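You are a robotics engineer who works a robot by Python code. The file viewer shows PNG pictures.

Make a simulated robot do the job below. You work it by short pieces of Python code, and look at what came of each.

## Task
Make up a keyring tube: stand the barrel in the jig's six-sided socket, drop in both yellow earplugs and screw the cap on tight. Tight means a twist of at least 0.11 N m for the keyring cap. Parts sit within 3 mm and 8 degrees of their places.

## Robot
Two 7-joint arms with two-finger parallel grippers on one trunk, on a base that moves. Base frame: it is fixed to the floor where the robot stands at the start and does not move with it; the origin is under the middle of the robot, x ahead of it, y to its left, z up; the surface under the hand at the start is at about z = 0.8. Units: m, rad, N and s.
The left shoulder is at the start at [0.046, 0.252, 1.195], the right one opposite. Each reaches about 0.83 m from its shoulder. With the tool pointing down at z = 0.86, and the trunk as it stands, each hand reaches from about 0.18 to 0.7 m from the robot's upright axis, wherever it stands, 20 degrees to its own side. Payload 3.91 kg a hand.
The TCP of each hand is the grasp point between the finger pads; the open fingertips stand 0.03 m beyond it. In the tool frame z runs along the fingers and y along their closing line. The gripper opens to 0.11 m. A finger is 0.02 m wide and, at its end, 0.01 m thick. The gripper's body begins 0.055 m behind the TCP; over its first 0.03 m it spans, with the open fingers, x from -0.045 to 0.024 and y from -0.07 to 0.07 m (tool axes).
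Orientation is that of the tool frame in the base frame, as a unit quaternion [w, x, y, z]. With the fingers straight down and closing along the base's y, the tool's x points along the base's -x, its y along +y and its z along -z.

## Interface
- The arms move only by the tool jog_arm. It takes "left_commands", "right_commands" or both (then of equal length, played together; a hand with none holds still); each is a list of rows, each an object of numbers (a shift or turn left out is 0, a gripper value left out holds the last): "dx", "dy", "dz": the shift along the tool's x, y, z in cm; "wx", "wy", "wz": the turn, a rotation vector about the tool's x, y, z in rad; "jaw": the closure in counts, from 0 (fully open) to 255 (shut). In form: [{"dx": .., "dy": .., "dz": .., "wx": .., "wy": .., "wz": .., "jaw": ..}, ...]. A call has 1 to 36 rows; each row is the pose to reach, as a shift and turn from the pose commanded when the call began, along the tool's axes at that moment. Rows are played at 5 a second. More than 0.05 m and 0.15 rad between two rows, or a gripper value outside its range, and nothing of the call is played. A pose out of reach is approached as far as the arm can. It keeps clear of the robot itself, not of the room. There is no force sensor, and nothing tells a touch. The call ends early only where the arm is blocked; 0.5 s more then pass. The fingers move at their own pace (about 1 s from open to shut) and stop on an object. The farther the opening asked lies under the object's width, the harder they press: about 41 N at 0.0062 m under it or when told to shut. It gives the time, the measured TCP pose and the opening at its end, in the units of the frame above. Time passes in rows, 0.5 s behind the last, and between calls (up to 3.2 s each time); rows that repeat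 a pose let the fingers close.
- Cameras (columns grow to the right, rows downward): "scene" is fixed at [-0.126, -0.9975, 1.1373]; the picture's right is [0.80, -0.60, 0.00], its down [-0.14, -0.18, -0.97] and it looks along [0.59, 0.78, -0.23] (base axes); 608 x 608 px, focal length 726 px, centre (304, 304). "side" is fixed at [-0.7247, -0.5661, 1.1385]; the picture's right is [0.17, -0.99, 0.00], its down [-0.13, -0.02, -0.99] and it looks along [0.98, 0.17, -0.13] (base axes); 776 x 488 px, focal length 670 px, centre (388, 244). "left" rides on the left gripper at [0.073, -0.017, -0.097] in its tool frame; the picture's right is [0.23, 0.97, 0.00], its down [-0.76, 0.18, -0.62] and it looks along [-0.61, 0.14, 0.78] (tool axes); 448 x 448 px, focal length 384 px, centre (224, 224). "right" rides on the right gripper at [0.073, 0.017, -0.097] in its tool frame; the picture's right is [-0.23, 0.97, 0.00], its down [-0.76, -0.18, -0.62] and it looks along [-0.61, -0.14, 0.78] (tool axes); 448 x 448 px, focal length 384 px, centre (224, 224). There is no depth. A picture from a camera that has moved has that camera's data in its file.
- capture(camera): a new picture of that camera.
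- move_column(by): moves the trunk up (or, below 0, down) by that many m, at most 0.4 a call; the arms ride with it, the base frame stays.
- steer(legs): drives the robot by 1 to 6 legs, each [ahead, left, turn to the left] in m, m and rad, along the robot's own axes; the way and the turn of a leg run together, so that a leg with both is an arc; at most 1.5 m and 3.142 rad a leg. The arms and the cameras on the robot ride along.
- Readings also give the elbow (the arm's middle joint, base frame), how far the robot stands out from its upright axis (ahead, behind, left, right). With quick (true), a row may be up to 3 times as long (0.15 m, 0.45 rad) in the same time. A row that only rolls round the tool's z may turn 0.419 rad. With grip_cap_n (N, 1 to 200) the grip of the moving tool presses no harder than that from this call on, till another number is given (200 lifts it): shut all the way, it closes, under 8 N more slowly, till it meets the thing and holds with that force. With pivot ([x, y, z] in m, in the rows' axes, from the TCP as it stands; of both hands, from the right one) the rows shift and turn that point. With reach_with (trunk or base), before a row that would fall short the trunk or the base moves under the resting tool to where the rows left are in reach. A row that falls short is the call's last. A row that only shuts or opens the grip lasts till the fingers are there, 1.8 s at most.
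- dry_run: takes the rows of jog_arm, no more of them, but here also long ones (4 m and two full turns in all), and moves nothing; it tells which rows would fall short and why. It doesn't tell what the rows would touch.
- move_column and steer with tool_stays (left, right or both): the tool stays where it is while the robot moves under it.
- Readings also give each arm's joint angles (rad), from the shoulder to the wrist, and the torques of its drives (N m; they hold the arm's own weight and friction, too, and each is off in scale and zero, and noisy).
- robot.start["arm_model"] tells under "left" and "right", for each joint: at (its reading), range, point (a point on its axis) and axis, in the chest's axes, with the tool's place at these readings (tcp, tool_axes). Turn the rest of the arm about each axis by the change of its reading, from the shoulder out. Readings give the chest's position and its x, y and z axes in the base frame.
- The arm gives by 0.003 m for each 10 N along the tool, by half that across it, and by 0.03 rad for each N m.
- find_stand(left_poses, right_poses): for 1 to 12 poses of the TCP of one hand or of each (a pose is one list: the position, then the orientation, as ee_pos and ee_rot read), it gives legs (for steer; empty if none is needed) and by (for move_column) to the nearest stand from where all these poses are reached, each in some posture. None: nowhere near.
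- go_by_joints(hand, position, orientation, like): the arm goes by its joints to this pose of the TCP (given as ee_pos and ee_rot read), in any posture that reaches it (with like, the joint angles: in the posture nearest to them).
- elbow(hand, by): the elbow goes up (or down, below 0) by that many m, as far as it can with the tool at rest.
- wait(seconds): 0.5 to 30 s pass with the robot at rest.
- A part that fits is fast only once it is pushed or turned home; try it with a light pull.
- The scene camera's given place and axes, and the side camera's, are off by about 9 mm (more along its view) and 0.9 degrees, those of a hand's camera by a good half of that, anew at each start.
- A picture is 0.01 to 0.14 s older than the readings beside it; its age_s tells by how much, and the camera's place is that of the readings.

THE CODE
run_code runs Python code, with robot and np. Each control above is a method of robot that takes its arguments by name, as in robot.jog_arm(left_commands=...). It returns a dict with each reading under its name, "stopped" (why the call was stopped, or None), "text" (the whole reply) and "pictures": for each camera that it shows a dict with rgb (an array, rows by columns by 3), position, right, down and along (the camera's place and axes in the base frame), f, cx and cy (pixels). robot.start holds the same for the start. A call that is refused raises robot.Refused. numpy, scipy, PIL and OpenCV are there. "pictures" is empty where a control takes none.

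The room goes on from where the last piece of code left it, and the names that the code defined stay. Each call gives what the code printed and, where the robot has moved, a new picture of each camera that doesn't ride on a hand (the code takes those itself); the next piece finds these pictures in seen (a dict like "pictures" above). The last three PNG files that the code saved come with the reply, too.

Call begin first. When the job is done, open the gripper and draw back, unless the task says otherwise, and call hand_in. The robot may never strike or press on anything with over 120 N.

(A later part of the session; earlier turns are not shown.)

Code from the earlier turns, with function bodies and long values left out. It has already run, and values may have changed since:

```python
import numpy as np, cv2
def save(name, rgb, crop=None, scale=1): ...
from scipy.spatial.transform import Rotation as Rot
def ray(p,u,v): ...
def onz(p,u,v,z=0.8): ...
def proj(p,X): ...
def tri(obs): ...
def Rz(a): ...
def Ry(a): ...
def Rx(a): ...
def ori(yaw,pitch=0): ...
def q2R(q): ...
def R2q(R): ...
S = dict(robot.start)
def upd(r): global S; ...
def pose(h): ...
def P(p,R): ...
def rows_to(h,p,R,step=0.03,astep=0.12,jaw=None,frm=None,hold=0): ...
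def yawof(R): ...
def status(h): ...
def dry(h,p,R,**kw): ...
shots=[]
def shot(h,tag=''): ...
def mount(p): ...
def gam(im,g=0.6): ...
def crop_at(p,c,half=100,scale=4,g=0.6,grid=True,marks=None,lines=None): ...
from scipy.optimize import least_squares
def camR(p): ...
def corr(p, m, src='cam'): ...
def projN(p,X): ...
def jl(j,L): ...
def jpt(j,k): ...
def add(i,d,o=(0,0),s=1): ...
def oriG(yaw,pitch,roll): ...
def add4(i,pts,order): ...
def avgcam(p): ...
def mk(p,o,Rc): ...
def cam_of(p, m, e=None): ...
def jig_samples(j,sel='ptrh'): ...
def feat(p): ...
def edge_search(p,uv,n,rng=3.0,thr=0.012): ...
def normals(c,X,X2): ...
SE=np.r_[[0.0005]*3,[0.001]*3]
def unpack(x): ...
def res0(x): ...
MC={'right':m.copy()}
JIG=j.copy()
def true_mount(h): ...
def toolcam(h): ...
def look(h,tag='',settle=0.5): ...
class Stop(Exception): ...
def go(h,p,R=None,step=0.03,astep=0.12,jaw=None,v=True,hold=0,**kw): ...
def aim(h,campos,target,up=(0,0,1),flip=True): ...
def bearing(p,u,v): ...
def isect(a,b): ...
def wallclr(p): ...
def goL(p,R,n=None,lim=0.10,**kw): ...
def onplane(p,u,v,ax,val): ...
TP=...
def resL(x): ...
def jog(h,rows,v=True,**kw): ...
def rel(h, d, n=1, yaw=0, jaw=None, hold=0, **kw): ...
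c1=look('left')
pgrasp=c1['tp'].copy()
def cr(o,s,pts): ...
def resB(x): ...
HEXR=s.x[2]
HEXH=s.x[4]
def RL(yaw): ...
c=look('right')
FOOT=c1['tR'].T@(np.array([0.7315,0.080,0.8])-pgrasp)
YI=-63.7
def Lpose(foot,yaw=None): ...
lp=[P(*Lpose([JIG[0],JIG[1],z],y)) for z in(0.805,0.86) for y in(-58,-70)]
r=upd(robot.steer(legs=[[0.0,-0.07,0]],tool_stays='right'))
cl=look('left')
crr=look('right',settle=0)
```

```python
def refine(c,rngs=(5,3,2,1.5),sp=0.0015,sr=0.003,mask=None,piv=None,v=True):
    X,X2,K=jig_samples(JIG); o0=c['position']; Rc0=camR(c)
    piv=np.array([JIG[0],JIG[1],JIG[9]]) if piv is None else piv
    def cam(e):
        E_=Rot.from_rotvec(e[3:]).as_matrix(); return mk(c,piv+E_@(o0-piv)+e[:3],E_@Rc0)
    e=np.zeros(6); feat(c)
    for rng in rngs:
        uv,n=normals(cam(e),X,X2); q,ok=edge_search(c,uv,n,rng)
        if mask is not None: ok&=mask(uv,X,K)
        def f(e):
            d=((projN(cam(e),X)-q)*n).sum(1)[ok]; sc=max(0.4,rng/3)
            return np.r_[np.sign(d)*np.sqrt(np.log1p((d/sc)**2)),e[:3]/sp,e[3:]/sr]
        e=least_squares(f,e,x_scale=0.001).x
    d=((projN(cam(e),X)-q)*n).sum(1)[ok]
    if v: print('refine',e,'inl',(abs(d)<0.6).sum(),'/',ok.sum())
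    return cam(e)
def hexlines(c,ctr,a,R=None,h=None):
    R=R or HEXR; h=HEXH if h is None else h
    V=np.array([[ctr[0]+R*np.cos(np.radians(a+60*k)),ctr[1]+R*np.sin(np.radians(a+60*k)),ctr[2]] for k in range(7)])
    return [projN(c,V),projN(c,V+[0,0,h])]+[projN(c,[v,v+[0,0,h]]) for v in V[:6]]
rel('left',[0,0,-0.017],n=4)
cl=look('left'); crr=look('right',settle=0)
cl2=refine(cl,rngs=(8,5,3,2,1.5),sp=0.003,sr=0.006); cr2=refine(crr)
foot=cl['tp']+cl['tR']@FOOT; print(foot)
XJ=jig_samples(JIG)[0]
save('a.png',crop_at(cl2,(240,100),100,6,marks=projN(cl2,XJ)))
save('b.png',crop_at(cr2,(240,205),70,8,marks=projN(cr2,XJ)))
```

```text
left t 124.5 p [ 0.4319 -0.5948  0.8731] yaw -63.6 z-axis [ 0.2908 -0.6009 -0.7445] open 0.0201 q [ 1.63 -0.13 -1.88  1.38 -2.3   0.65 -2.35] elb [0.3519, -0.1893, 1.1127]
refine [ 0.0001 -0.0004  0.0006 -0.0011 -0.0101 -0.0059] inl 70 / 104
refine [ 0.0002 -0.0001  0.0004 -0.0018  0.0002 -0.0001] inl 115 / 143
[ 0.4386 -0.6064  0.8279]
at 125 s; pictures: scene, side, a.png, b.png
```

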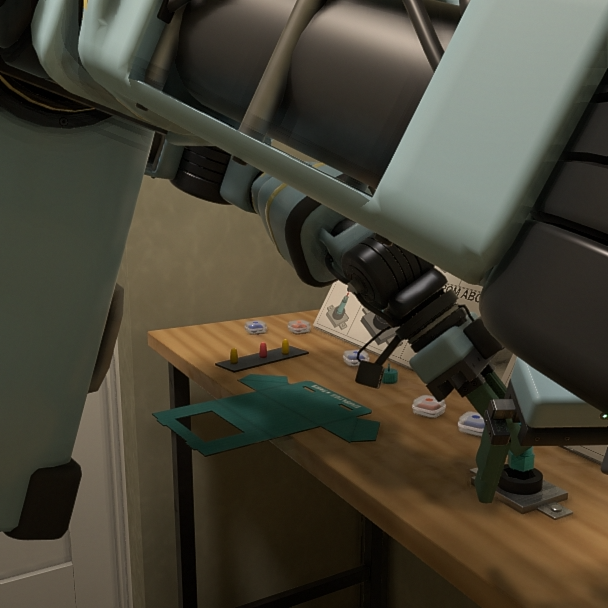

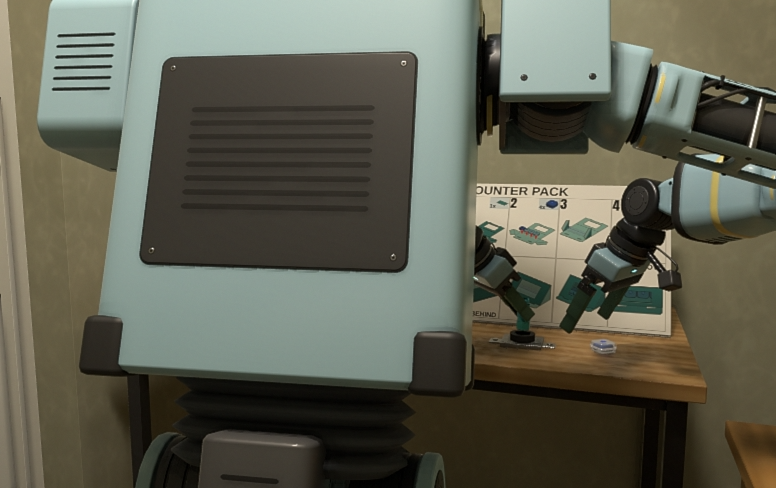

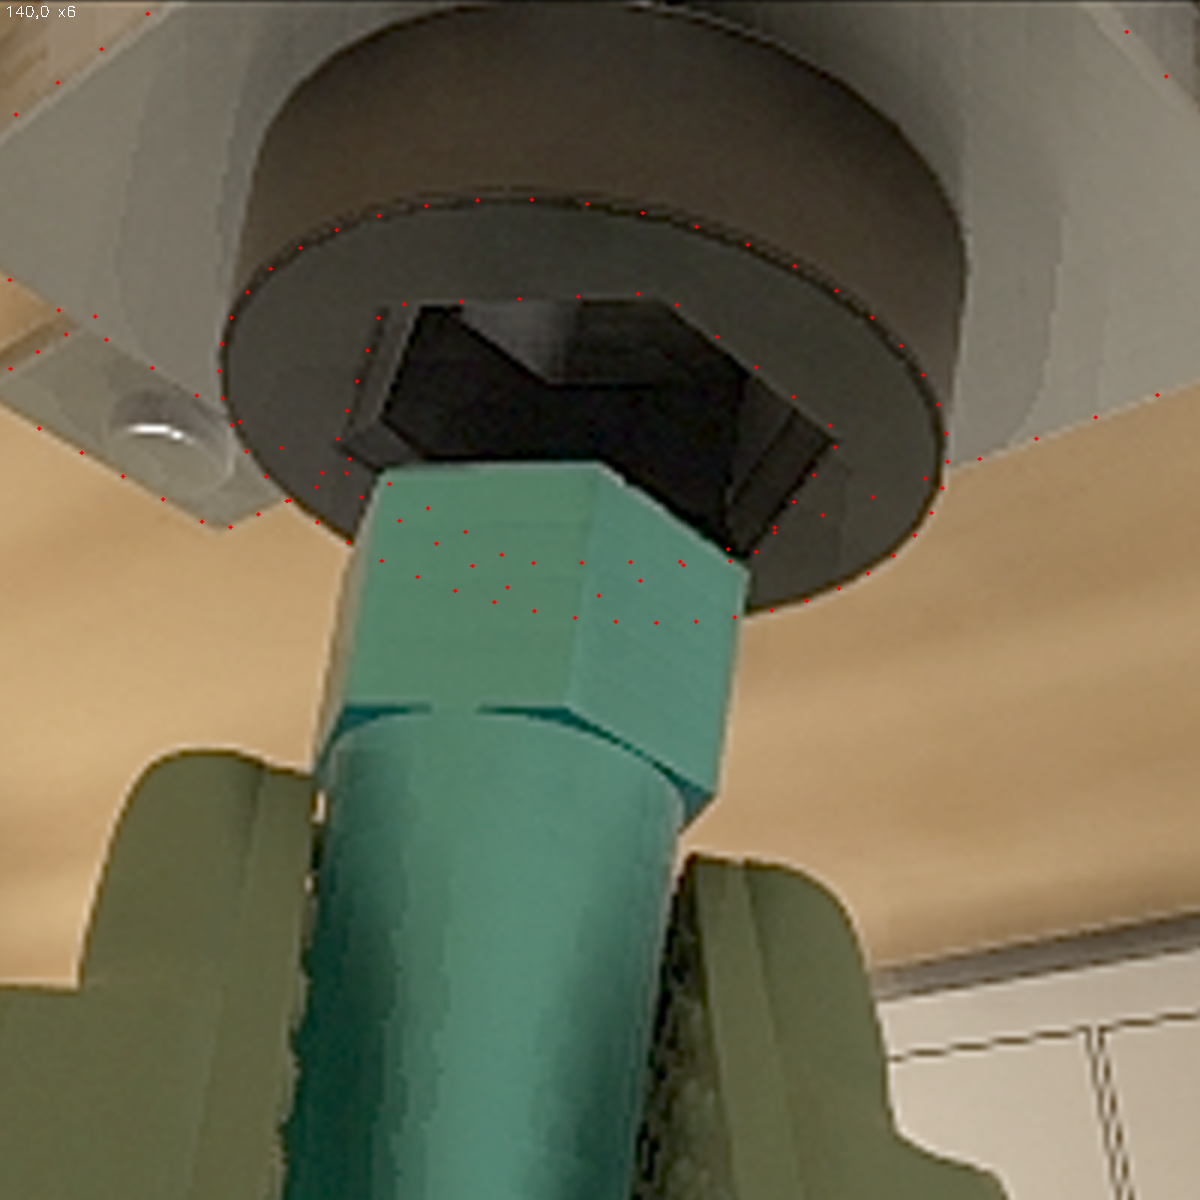

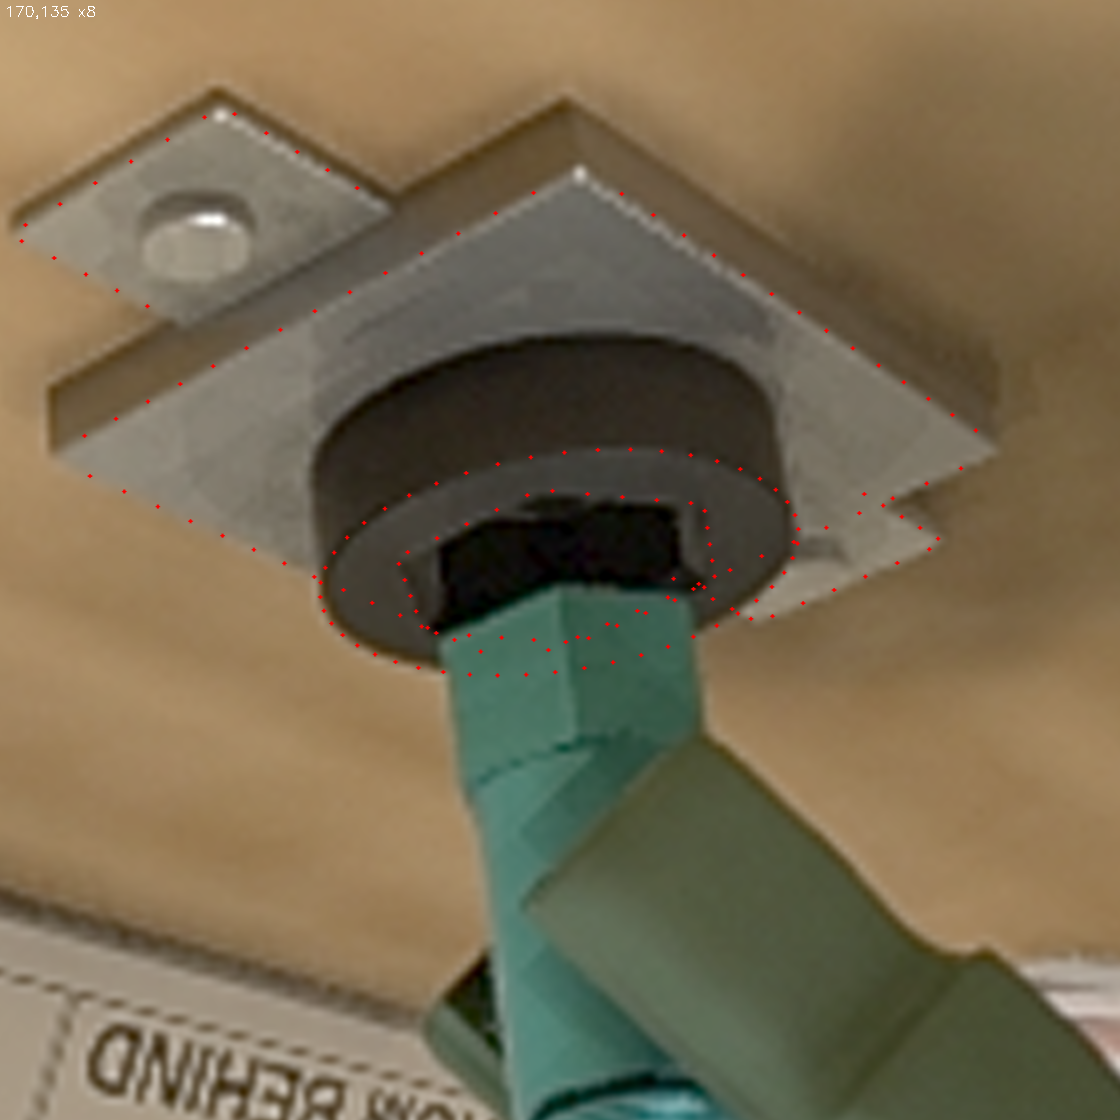

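```python
def fitfoot(O,x0):
    def f(x):
        out=[]
        for c,ks,uvs in O:
            for (k,top),uv in zip(ks,uvs):
                a=np.radians(x[3]+k); X=np.array([x[0]+x[4]*np.cos(a),x[1]+x[4]*np.sin(a),x[2]+top*x[5]])
                out.append(proj(c,X)-uv)
        return np.concatenate(out)
    s=least_squares(f,x0,x_scale=[.001,.001,.001,1,.001,.001]); print(s.x,'off',(s.x[:2]-JIG[:2])*1000,'dyaw',s.x[3]-np.degrees(JIG[2]),s.fun.round(1)); return s.x
xf=fitfoot([(cl2,[(180,0),(120,0),(60,0),(180,1),(120,1),(60,1)],cr((140,0),6,[(382,467),(601,461),(750,571),(343,707),(568,708),(715,793)])),
 (cr2,[(300,0),(240,0),(180,0),(300,1),(240,1)],cr((170,135),8,[(438,641),(560,587),(691,599),(462,792),(577,741)]))],np.r_[foot,-8.5,0.0124,0.014])
```

```text
[ 0.4376 -0.6079  0.8286 -8.3502  0.0127  0.0143] off [-0.9139 -0.6945] dyaw 0.10570046591208992 [ 0.1  0.4  0.   0.5  0.1 -0.6  0.  -0.2 -0.6 -0.1  0.7  0.7  0.6 -0.2
 -0.3 -0.  -0.1 -0.3  0.  -0.6  0.4 -0.4]
at 125 s; pictures: none, as the robot has not moved
```

```python
rel('left',[0.0009,0.0007,-0.005],n=3)
rel('left',[0,0,-0.009],n=6)
cl=look('left'); crr=look('right',settle=0)
save('a.png',np.hstack([crop_at(cl,(230,130),110,3),crop_at(crr,(240,205),55,6)]))
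```

```text
left t 125.9 p [ 0.4333 -0.5941  0.8678] yaw -63.6 z-axis [ 0.2908 -0.6009 -0.7445] open 0.0201 q [ 1.62 -0.13 -1.88  1.37 -2.31  0.65 -2.35] elb [0.3528, -0.1888, 1.1105]
left t 127.4 p [ 0.4323 -0.5945  0.8585] yaw -63.6 z-axis [ 0.2908 -0.6009 -0.7445] open 0.0201 q [ 1.61 -0.14 -1.89  1.35 -2.32  0.63 -2.36] elb [0.3524, -0.1903, 1.1044]
at 128 s; pictures: scene, side, a.png
```

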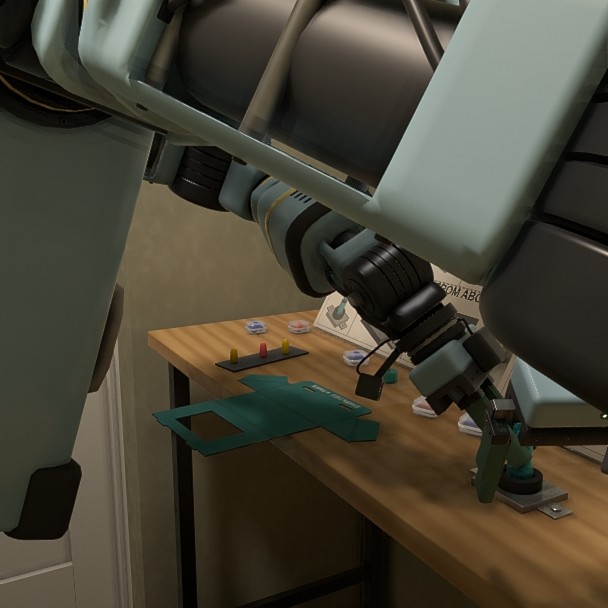

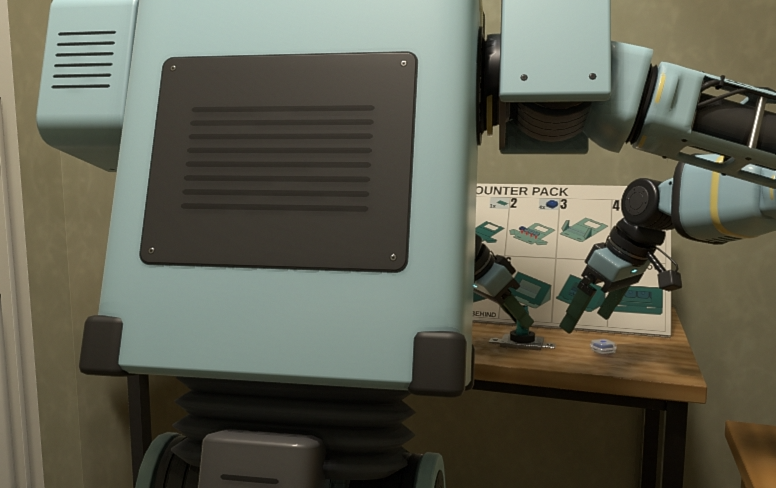

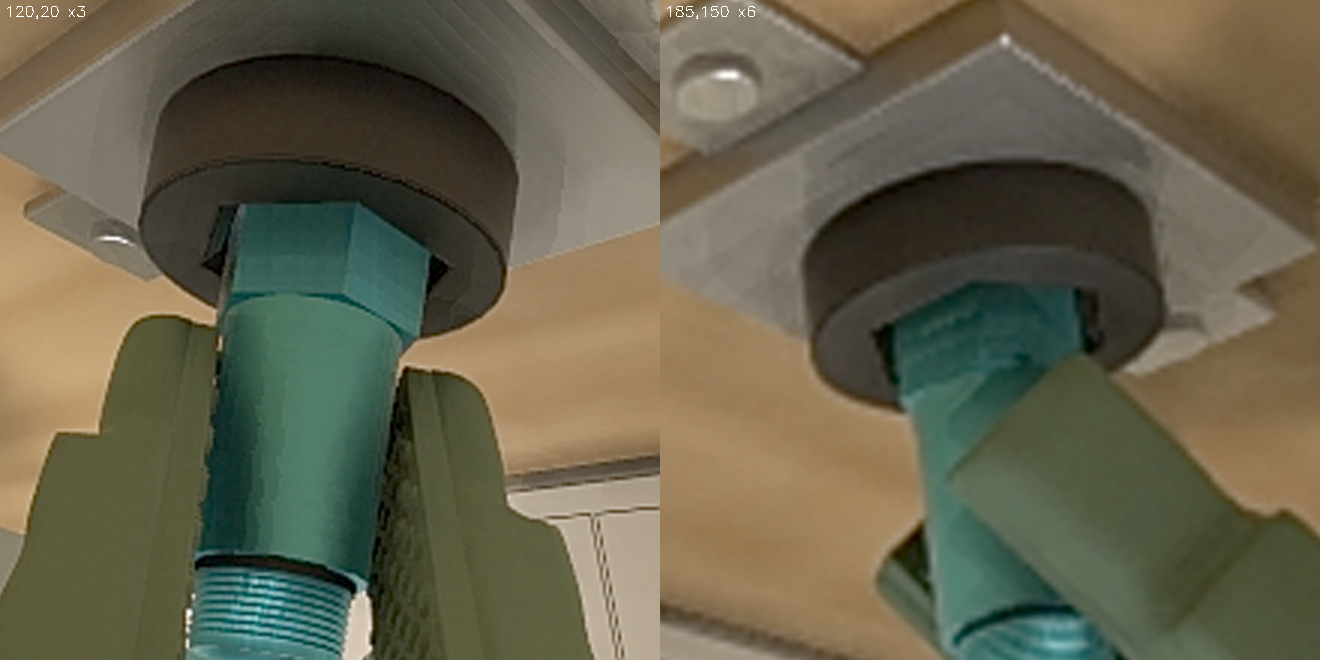

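```python
rel('left',[0,0,-0.0068],n=5,hold=1)
a=look('left'); b=look('right',settle=0)
jog('left',[{'jaw':200},{'jaw':180},{'jaw':160},{'jaw':150},{'jaw':150}])
cl=look('left'); crr=look('right',settle=0)
save('a.png',np.vstack([np.hstack([crop_at(x,(230,150),110,3),crop_at(y,(240,215),55,6)]) for x,y in((a,b),(cl,crr))]))
```

```text
left t 129.2 p [ 0.4318 -0.5947  0.8549] yaw -63.6 z-axis [ 0.2922 -0.6016 -0.7435] open 0.0201 q [ 1.6  -0.14 -1.89  1.34 -2.33  0.62 -2.35] elb [0.3501, -0.1887, 1.0993]
left t 131.3 p [ 0.4317 -0.5945  0.8546] yaw -63.8 z-axis [ 0.2834 -0.6004 -0.7478] open 0.0449 q [ 1.6  -0.14 -1.9   1.34 -2.31  0.62 -2.37] elb [0.3503, -0.1924, 1.1044]
at 132 s; pictures: scene, side, a.png
```

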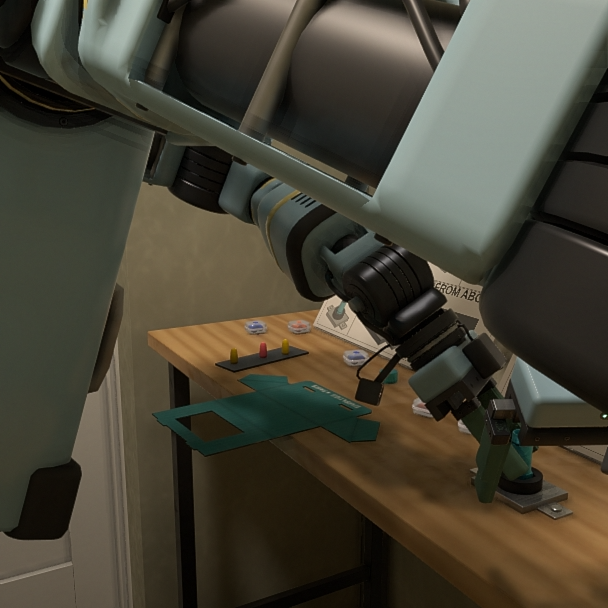

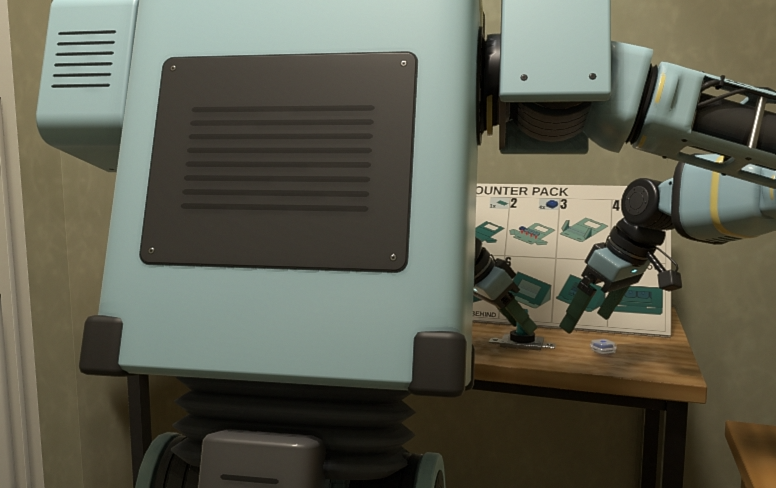

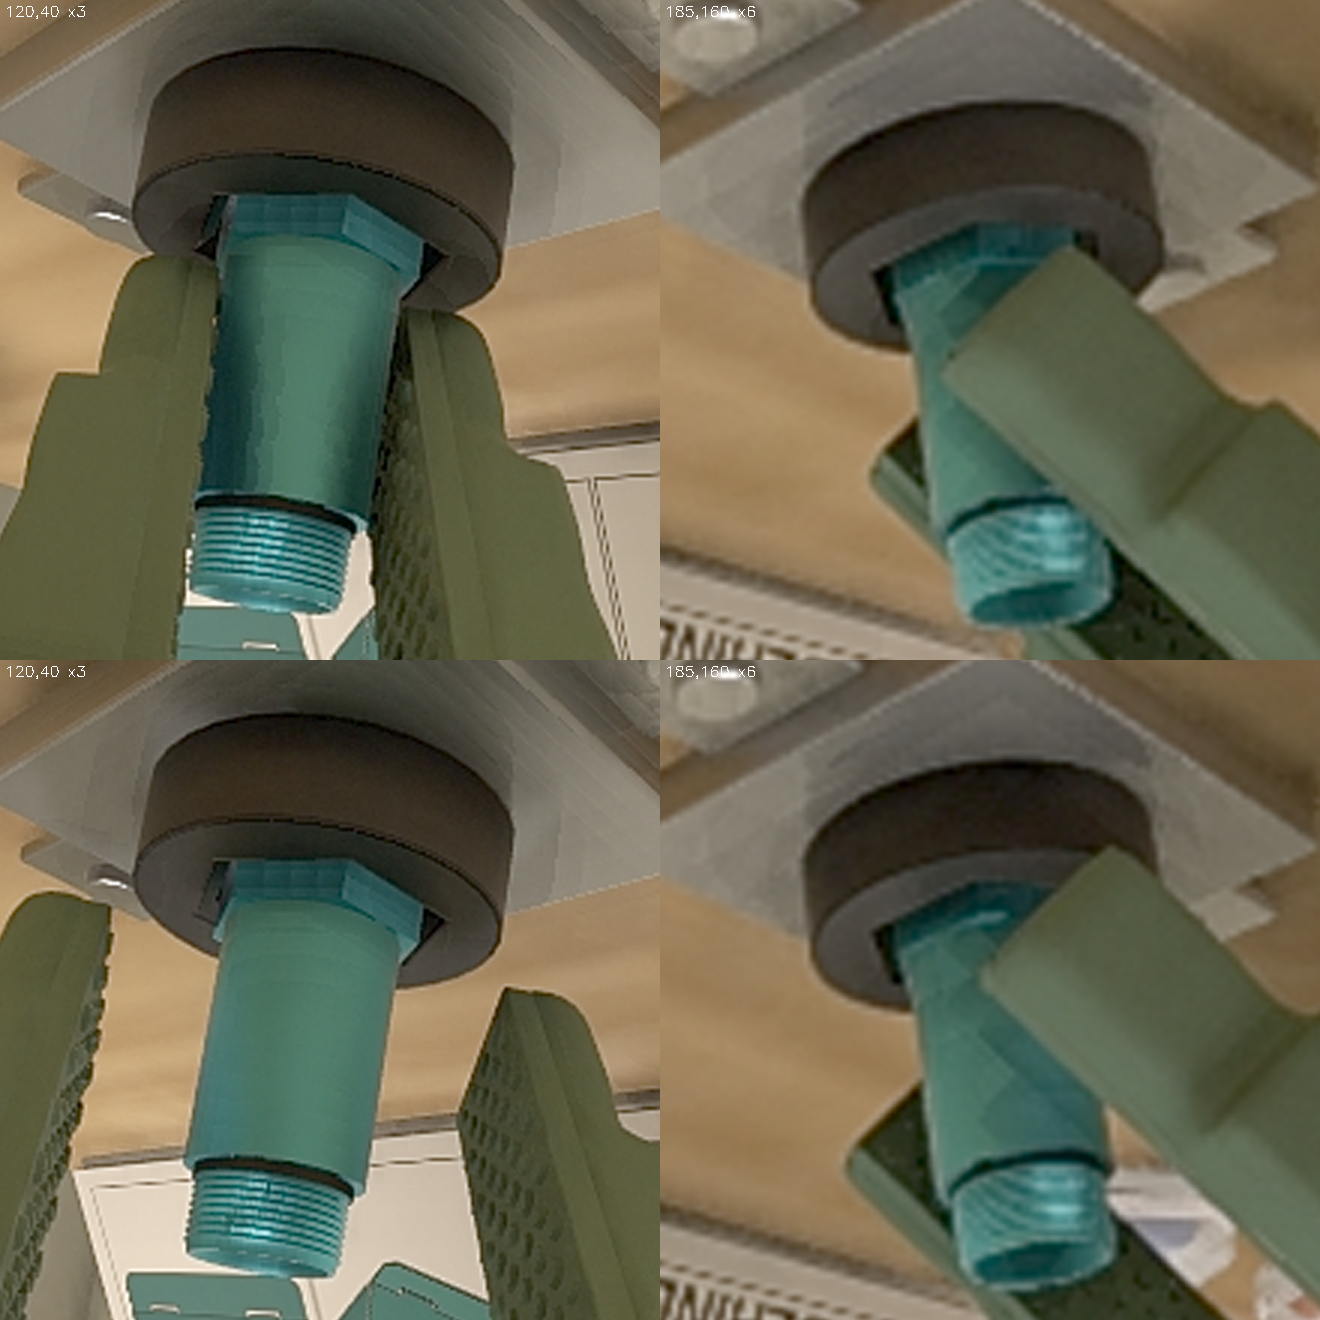

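```python
lcal=[shots[-2]] 
jog('left',[{'dz':-1.0*i,'dx':-0.2*i} for i in range(1,7)])
jog('left',[{'jaw':0}]*2)
lv=[look('left')]; lcal.append(shots[-1]); rv=look('right',settle=0)
for pos,y,pt in [([0.42,-0.55,0.93],-60,15),([0.40,-0.53,0.92],-45,25),([0.45,-0.53,0.92],-85,25),([0.42,-0.52,0.90],-70,45)]:
    t=robot.dry_run(left_commands=rows_to('left',pos,ori(y,pt)))['text']
    if 'every row' not in t: print('skip',t); continue
    go('left',pos,ori(y,pt),hold=1); lv.append(look('left')); lcal.append(shots[-1])
ims=[gam(c['rgb']) for c in lv+[rv]]; ims+=[ims[0]*0]*(6-len(ims))
save('a.png',np.vstack([np.hstack(ims[:3]),np.hstack(ims[3:6])]))
```

```text
left t 133.4 p [ 0.4212 -0.5667  0.9072] yaw -63.7 z-axis [ 0.2841 -0.6004 -0.7475] open 0.0449 q [ 1.7  -0.03 -1.85  1.58 -2.31  0.73 -2.3 ] elb [0.3643, -0.1553, 1.1345]
left t 134.6 p [ 0.4207 -0.5668  0.9067] yaw -63.9 z-axis [ 0.2893 -0.6015 -0.7446] open 0.1096 q [ 1.7  -0.03 -1.85  1.58 -2.33  0.73 -2.29] elb [0.364, -0.1555, 1.1309]
left t 136.5 p [ 0.4207 -0.5501  0.9298] yaw -60.0 z-axis [ 0.1231 -0.2267 -0.9661] open 0.1096 q [ 1.86 -0.19 -1.82  1.35 -1.69  1.1  -2.59] elb [0.3588, -0.2039, 1.1858]
left t 138.1 p [ 0.3993 -0.5297  0.9203] yaw -44.9 z-axis [ 0.3024 -0.3003 -0.9047] open 0.1096 q [ 1.87 -0.11 -1.89  1.64 -2.04  1.04 -1.99] elb [0.3685, -0.1822, 1.1888]
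skip left hand would fall short: row 6 (row 6: joint 7 at its end (1 is at the shoulder); short by 0.007 m and 0.087 rad; another posture of the arm reaches the last pose; with reach_with the robot looks for a place from which the rows are in reach)
left t 140.1 p [ 0.4183 -0.5195  0.8992] yaw -69.8 z-axis [ 0.2439 -0.6617 -0.709 ] open 0.1096 q [ 1.78  0.1  -1.97  1.71 -2.4   0.54 -2.24] elb [0.3707, -0.1117, 1.1541]
at 141 s; pictures: scene, side, a.png
```

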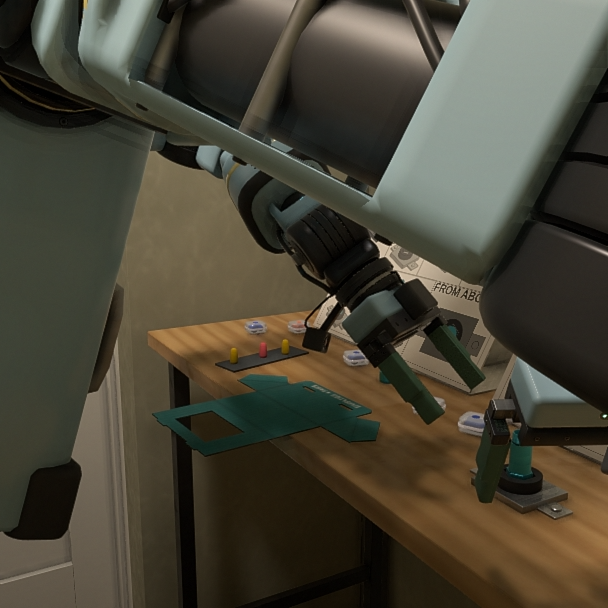

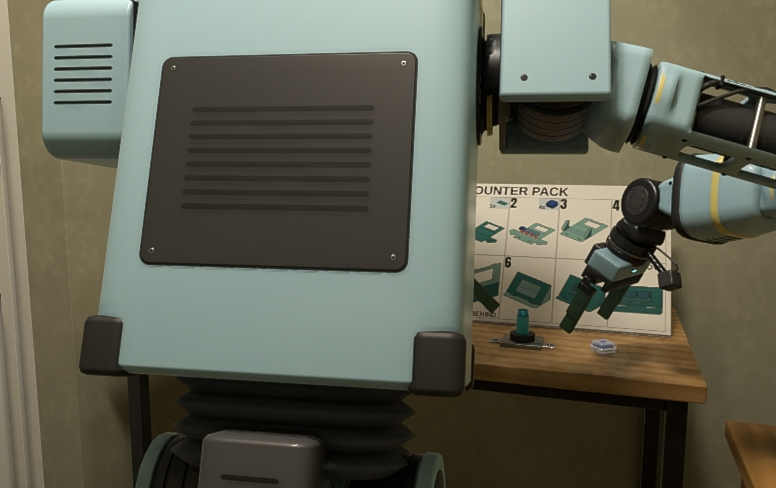

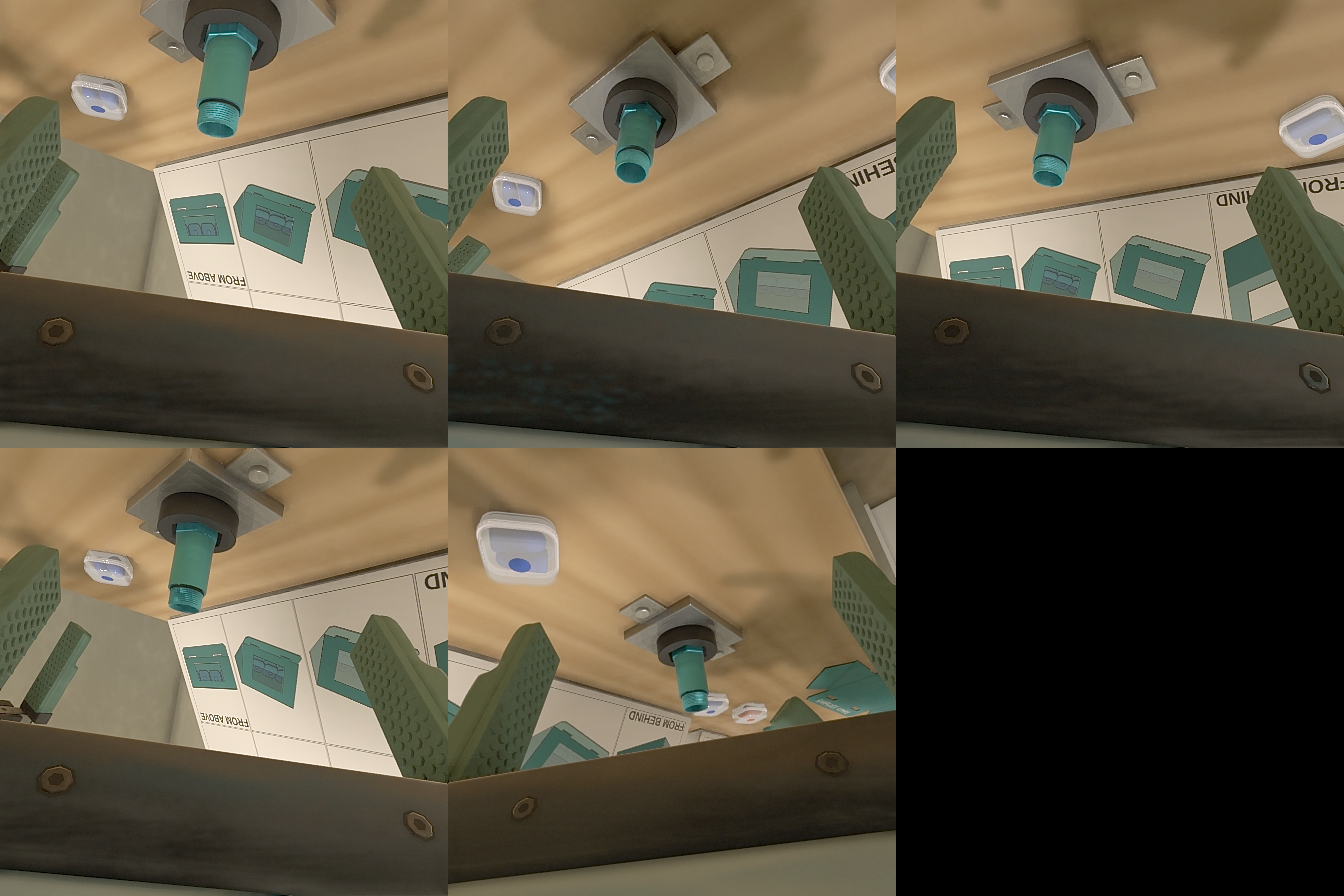

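```python
def occl(c):
    im=c['rgb'].astype(float); g=(im[...,1]>im[...,0]*1.12)&(im[...,1]>25)
    g=cv2.morphologyEx(g.astype(np.uint8),cv2.MORPH_OPEN,np.ones((3,3),np.uint8))
    g=cv2.dilate(g,np.ones((7,7),np.uint8))>0
    o=c['position']
    def mask(uv,X,K):
        i=np.clip(uv.astype(int),0,447); ok=~g[i[:,1],i[:,0]]
        # hidden behind the ring
        hid=np.zeros(len(X),bool)
        for z in np.linspace(JIG[3]+0.001,JIG[9],8):
            Y=X+(o-X)*((z-X[:,2])/(o[2]-X[:,2]))[:,None]
            hid|=(X[:,2]<JIG[9]-0.002)&(np.linalg.norm(Y[:,:2]-JIG[:2],axis=1)<JIG[10]+0.001)
        Y=X+(o-X)*((JIG[3]-X[:,2])/(o[2]-X[:,2]))[:,None]; Yl=(Y[:,:2]-JIG[:2])@Rz(np.degrees(JIG[2]))[:2,:2]
        hid|=(K==1)&(abs(Yl[:,0])<JIG[5]+0.001)&(abs(Yl[:,1])<JIG[4]+0.001)
        return ok&~hid
    return mask
LC=[p for p in shots if p['h']=='left'][-9:]; print(len(LC),[p['tp'] for p in LC])
X,X2,K=jig_samples(JIG); nL=len(LC)
x=np.r_[MC['left'],np.zeros(6*nL)]
for rng in(6,4,2.5,1.5,1.25):
    D=[]
    for i,p in enumerate(LC):
        feat(p); c=cam_of(p,x[:6],x[6+6*i:12+6*i]); uv,n=normals(c,X,X2); q,ok=edge_search(p,uv,n,rng); D.append((q,n,ok&occl(c)(uv,X,K)))
    def f(x):
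        out=[]; sc=max(0.4,rng/3)
        for i,p in enumerate(LC):
            q,n,ok=D[i]; d=((projN(cam_of(p,x[:6],x[6+6*i:12+6*i]),X)-q)*n).sum(1)[ok]
            out.append(np.sign(d)*np.sqrt(np.log1p((d/sc)**2))*0.6)
        MC['left']=x[:6]; t=toolcam('left')
        out+=[(proj(t,X_)-np.array(uv)/2)/1.5 for X_,uv in TP]
        return np.concatenate(out+[x[:3]/0.005,x[3:6]/0.009,(x[6:].reshape(-1,6)/SE).ravel()])
    s=least_squares(f,x,x_scale=0.001,max_nfev=15); x=s.x; print(x[:6],x[6:].reshape(-1,6).std(0))
MC['left']=x[:6].copy(); print(true_mount('left')[0])
VV=[cam_of(p,x[:6],x[6+6*i:12+6*i]) for i,p in enumerate(LC)][-4:]+[refine(rv,mask=occl(rv))]
M0=np.array([JIG[0],JIG[1],0.863])
def circ(ctr,r,n=40):
    t=np.linspace(0,2*np.pi,n,endpoint=False); return np.array(ctr)+r*np.stack([np.cos(t),np.sin(t),0*t],-1)
ims=[crop_at(c,proj(c,M0),28,10,marks=projN(c,circ(M0,0.0085))) for c in VV]
save('a.png',np.vstack([np.hstack(ims[:3]),np.hstack(ims[3:]+[ims[0]*0])]))
```

```text
9 [array([ 0.4322, -0.5946,  0.89  ]), array([ 0.432 , -0.5947,  0.8732]), array([ 0.4323, -0.5945,  0.8587]), array([ 0.4318, -0.5947,  0.8549]), array([ 0.4316, -0.5946,  0.8545]), array([ 0.4208, -0.5667,  0.9067]), array([ 0.4204, -0.5504,  0.9296]), array([ 0.3993, -0.5295,  0.9202]), array([ 0.4184, -0.5192,  0.8992])]
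[ 0.0029  0.0015  0.0071 -0.0075 -0.0065  0.0089] [0.0003 0.0001 0.0003 0.0001 0.0001 0.    ]
[ 0.0029  0.0015  0.0071 -0.0078 -0.0069  0.0098] [0.0004 0.0002 0.0003 0.0001 0.0002 0.    ]
[ 0.0029  0.0015  0.0071 -0.0078 -0.0068  0.0103] [0.0004 0.0002 0.0003 0.0002 0.0002 0.    ]
[ 0.0028  0.0015  0.0072 -0.0074 -0.0065  0.0105] [0.0005 0.0002 0.0003 0.0003 0.0002 0.0001]
[ 0.0028  0.0016  0.0072 -0.0071 -0.0064  0.0104] [0.0005 0.0002 0.0003 0.0003 0.0002 0.0001]
[ 0.0686 -0.0132 -0.0938]
refine [ 0.0002 -0.0002  0.0004 -0.0018 -0.0001 -0.0002] inl 104 / 117
at 141 s; pictures: a.png
```

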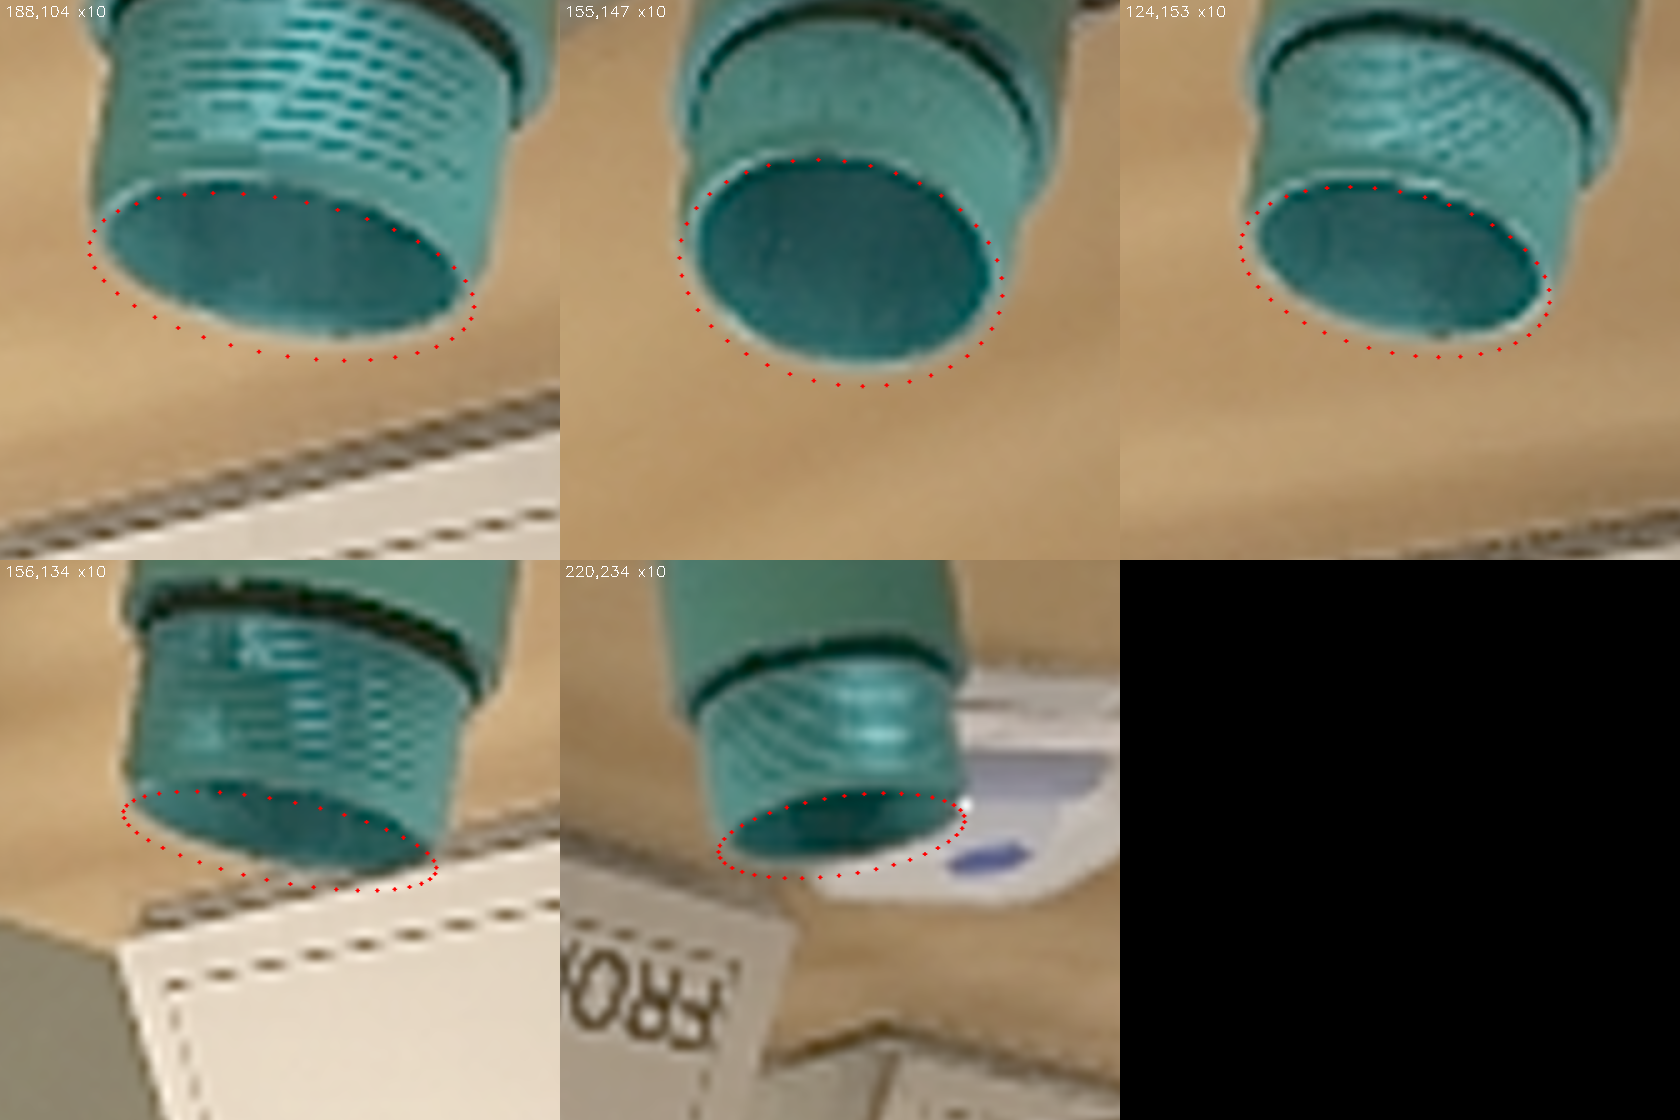

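```python
offs=[(188,104),(155,147),(124,153),(156,134),(220,234)]
pk=[(285,258),(285,260),(280,257),(285,268),(283,265)]
MOUTH,e_=tri([(c,o[0]+p[0]/10,o[1]+p[1]/10) for c,o,p in zip(VV,offs,pk)]); print(MOUTH,e_)
for y,pt in[(-55,25),(-55,30),(-60,35)]:
    R=ori(y,pt); print(y,pt); dry('left',np.array([JIG[0],JIG[1],0.868])-0.022*R[:,2],R)
goL([0.42,-0.35,0.96],ori(-45,30))
goL([0.41,-0.08,0.92],ori(-20,15))
pv=[look('left')]
goL([0.44,-0.04,0.89],ori(-55,28))
pv.append(look('left'))
save('a.png',gam(pv[0]['rgb']),scale=2);save('b.png',gam(pv[1]['rgb']),scale=2)
```

```text
[ 0.4384 -0.6069  0.8621] [array([0.1, 0.1]), array([-0. ,  0.1]), array([0.1, 0.2]), array([-0.2, -0.3]), array([ 0.1, -0.1])]
-55 25
every row is in reach
-55 30
every row is in reach
-60 35
every row is in reach
  elbow [0.3712, -0.0651, 1.1766] clear 0.317
  elbow [0.3633, -0.028, 1.208] clear 0.282
left t 144.1 p [ 0.4165 -0.3483  0.9602] yaw -45.1 z-axis [ 0.352  -0.3556 -0.8658] open 0.1096 q [ 2.    0.47 -1.96  2.14 -2.17  0.94 -2.02] elb [0.3507, 0.0092, 1.229]
  elbow [0.3507, 0.0092, 1.229] clear 0.248
  elbow [0.3288, 0.0471, 1.233] clear 0.218
  elbow [0.3045, 0.0851, 1.2294] clear 0.196
  elbow [0.2748, 0.123, 1.2332] clear 0.185
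  elbow [0.2377, 0.1509, 1.2315] clear 0.199
left t 149.3 p [ 0.41   -0.0806  0.9179] yaw -19.9 z-axis [ 0.2443 -0.087  -0.9658] open 0.1096 q [ 2.04  1.13 -2.12  2.2  -1.98  1.01 -2.31] elb [0.2024, 0.174, 1.2199]
  elbow [0.2024, 0.174, 1.2199] clear 0.221
  elbow [0.191, 0.1818, 1.2136] clear 0.229
  elbow [0.1793, 0.1883, 1.2081] clear 0.239
  elbow [0.1861, 0.1844, 1.2369] clear 0.233
left t 153.6 p [ 0.4317 -0.0541  0.8967] yaw -44.0 z-axis [ 0.2838 -0.2991 -0.911 ] open 0.1096 q [ 2.3   1.13 -2.53  2.05 -1.75  0.55 -3.  ] elb [0.1949, 0.1786, 1.249]
  elbow [0.1949, 0.1786, 1.249] clear 0.227
at 154 s; pictures: scene, side, a.png, b.png
```

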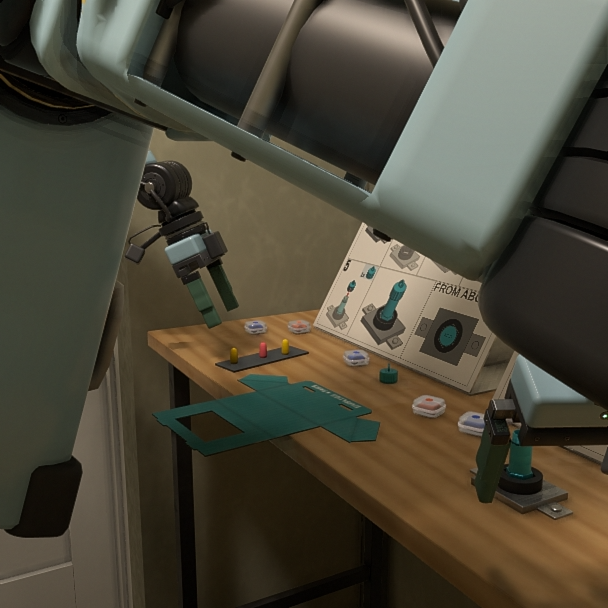

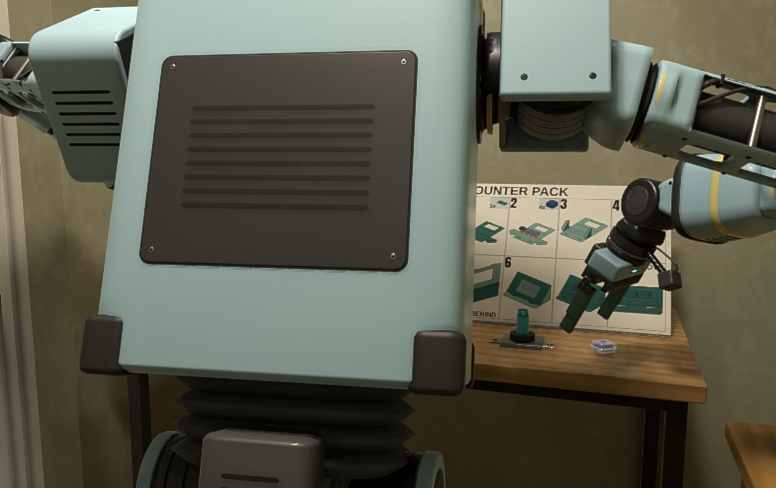

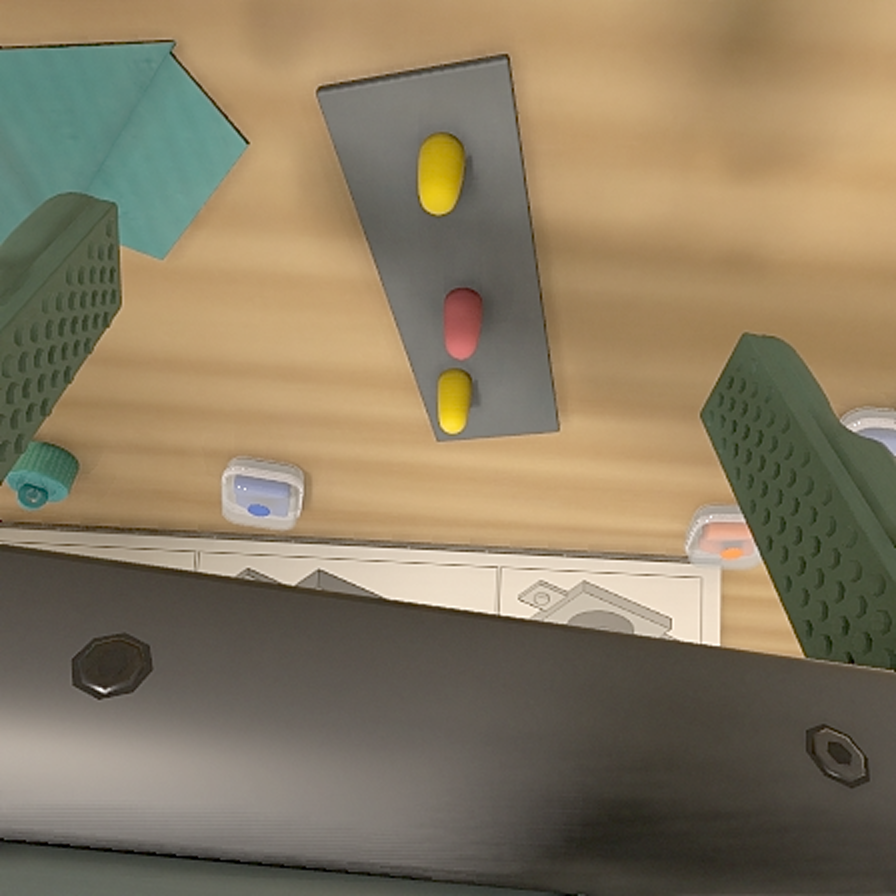

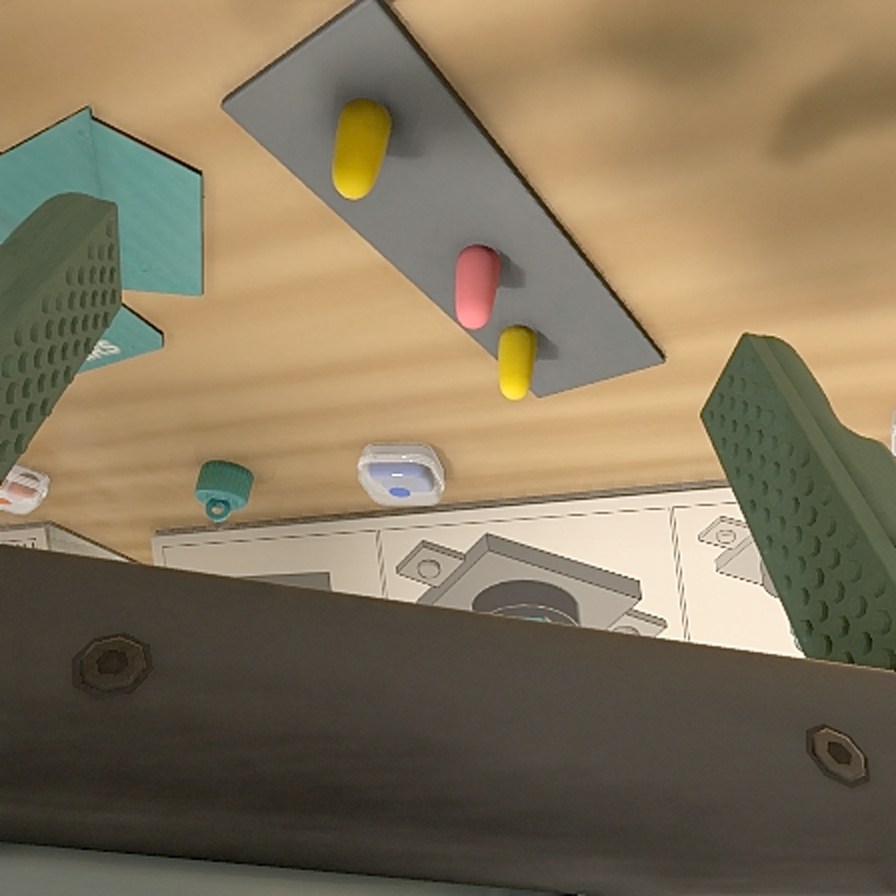

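```python
go('left',[0.42,-0.07,0.905],ori(-28,25),step=0.015,astep=0.06)
go('left',[0.405,-0.10,0.895],ori(5,28),step=0.015,astep=0.08)
pv.append(look('left'))
def yellow(c):
    hsv=cv2.cvtColor(c['rgb'],cv2.COLOR_RGB2HSV).astype(int)
    m=(hsv[...,0]>=19)&(hsv[...,0]<=34)&(hsv[...,1]>195)&(hsv[...,2]>45)
    m=cv2.morphologyEx(m.astype(np.uint8),cv2.MORPH_OPEN,np.ones((3,3),np.uint8))
    return cv2.morphologyEx(m,cv2.MORPH_CLOSE,np.ones((5,5),np.uint8))
def blob(c,near):
    n,lab,st,cen=cv2.connectedComponentsWithStats(yellow(c)); k=1+np.argmin(np.linalg.norm(cen[1:]+0.5-near,axis=1)+1e3*(st[1:,4]<40))
    return cen[k]+0.5,(lab==k)
PL=[]
for g in ([0.43,-0.092,0.813],[0.524,-0.101,0.813]):
    X_,e_=tri([(c,*blob(c,proj(c,g))[0]) for c in pv]); print(X_,e_); PL.append(X_)
print('mat',tri([(pv[0],318/2,92/2),(pv[1],223/2,104/2)]),tri([(pv[0],559/2,431/2),(pv[1],664/2,358/2)]))
ims=[]
for X_ in PL:
    for c in pv:
        b=blob(c,proj(c,X_))[1]; cn=max(cv2.findContours(b.astype(np.uint8),cv2.RETR_EXTERNAL,cv2.CHAIN_APPROX_NONE)[0],key=len)[:,0]+0.5
        ims.append(crop_at(c,proj(c,X_),35,7,marks=list(cn[::4])+[proj(c,X_+[0,0,d]) for d in(-0.012,0,0.012)]))
save('a.png',np.vstack([np.hstack(ims[:3]),np.hstack(ims[3:])]))
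```

```text
left t 155.7 p [ 0.4222 -0.0697  0.9062] yaw -27.7 z-axis [ 0.3715 -0.1983 -0.907 ] open 0.1096 q [ 2.14  1.18 -2.33  2.18 -2.13  0.74 -2.4 ] elb [0.1877, 0.1808, 1.2222]
left t 157.7 p [ 0.4025 -0.0999  0.894 ] yaw 4.5 z-axis [ 0.474   0.0341 -0.8799] open 0.1096 q [ 1.84  1.07 -2.06  2.33 -2.51  1.18 -1.52] elb [0.224, 0.1626, 1.1776]
[ 0.4362 -0.089   0.8144] [array([0.7, 0.9]), array([-0.6,  0.5]), array([ 0.3, -1.3])]
[ 0.5271 -0.0973  0.8147] [array([0.5, 0.5]), array([-0.4, -0.1]), array([-0.1, -0.4])]
mat (array([ 0.4178, -0.1195,  0.8012]), [array([-0. , -0.4]), array([0.2, 0.4])]) (array([ 0.5649, -0.0613,  0.8007]), [array([-0.1, -0.7]), array([0.3, 0.7])])
at 158 s; pictures: scene, side, a.png
```

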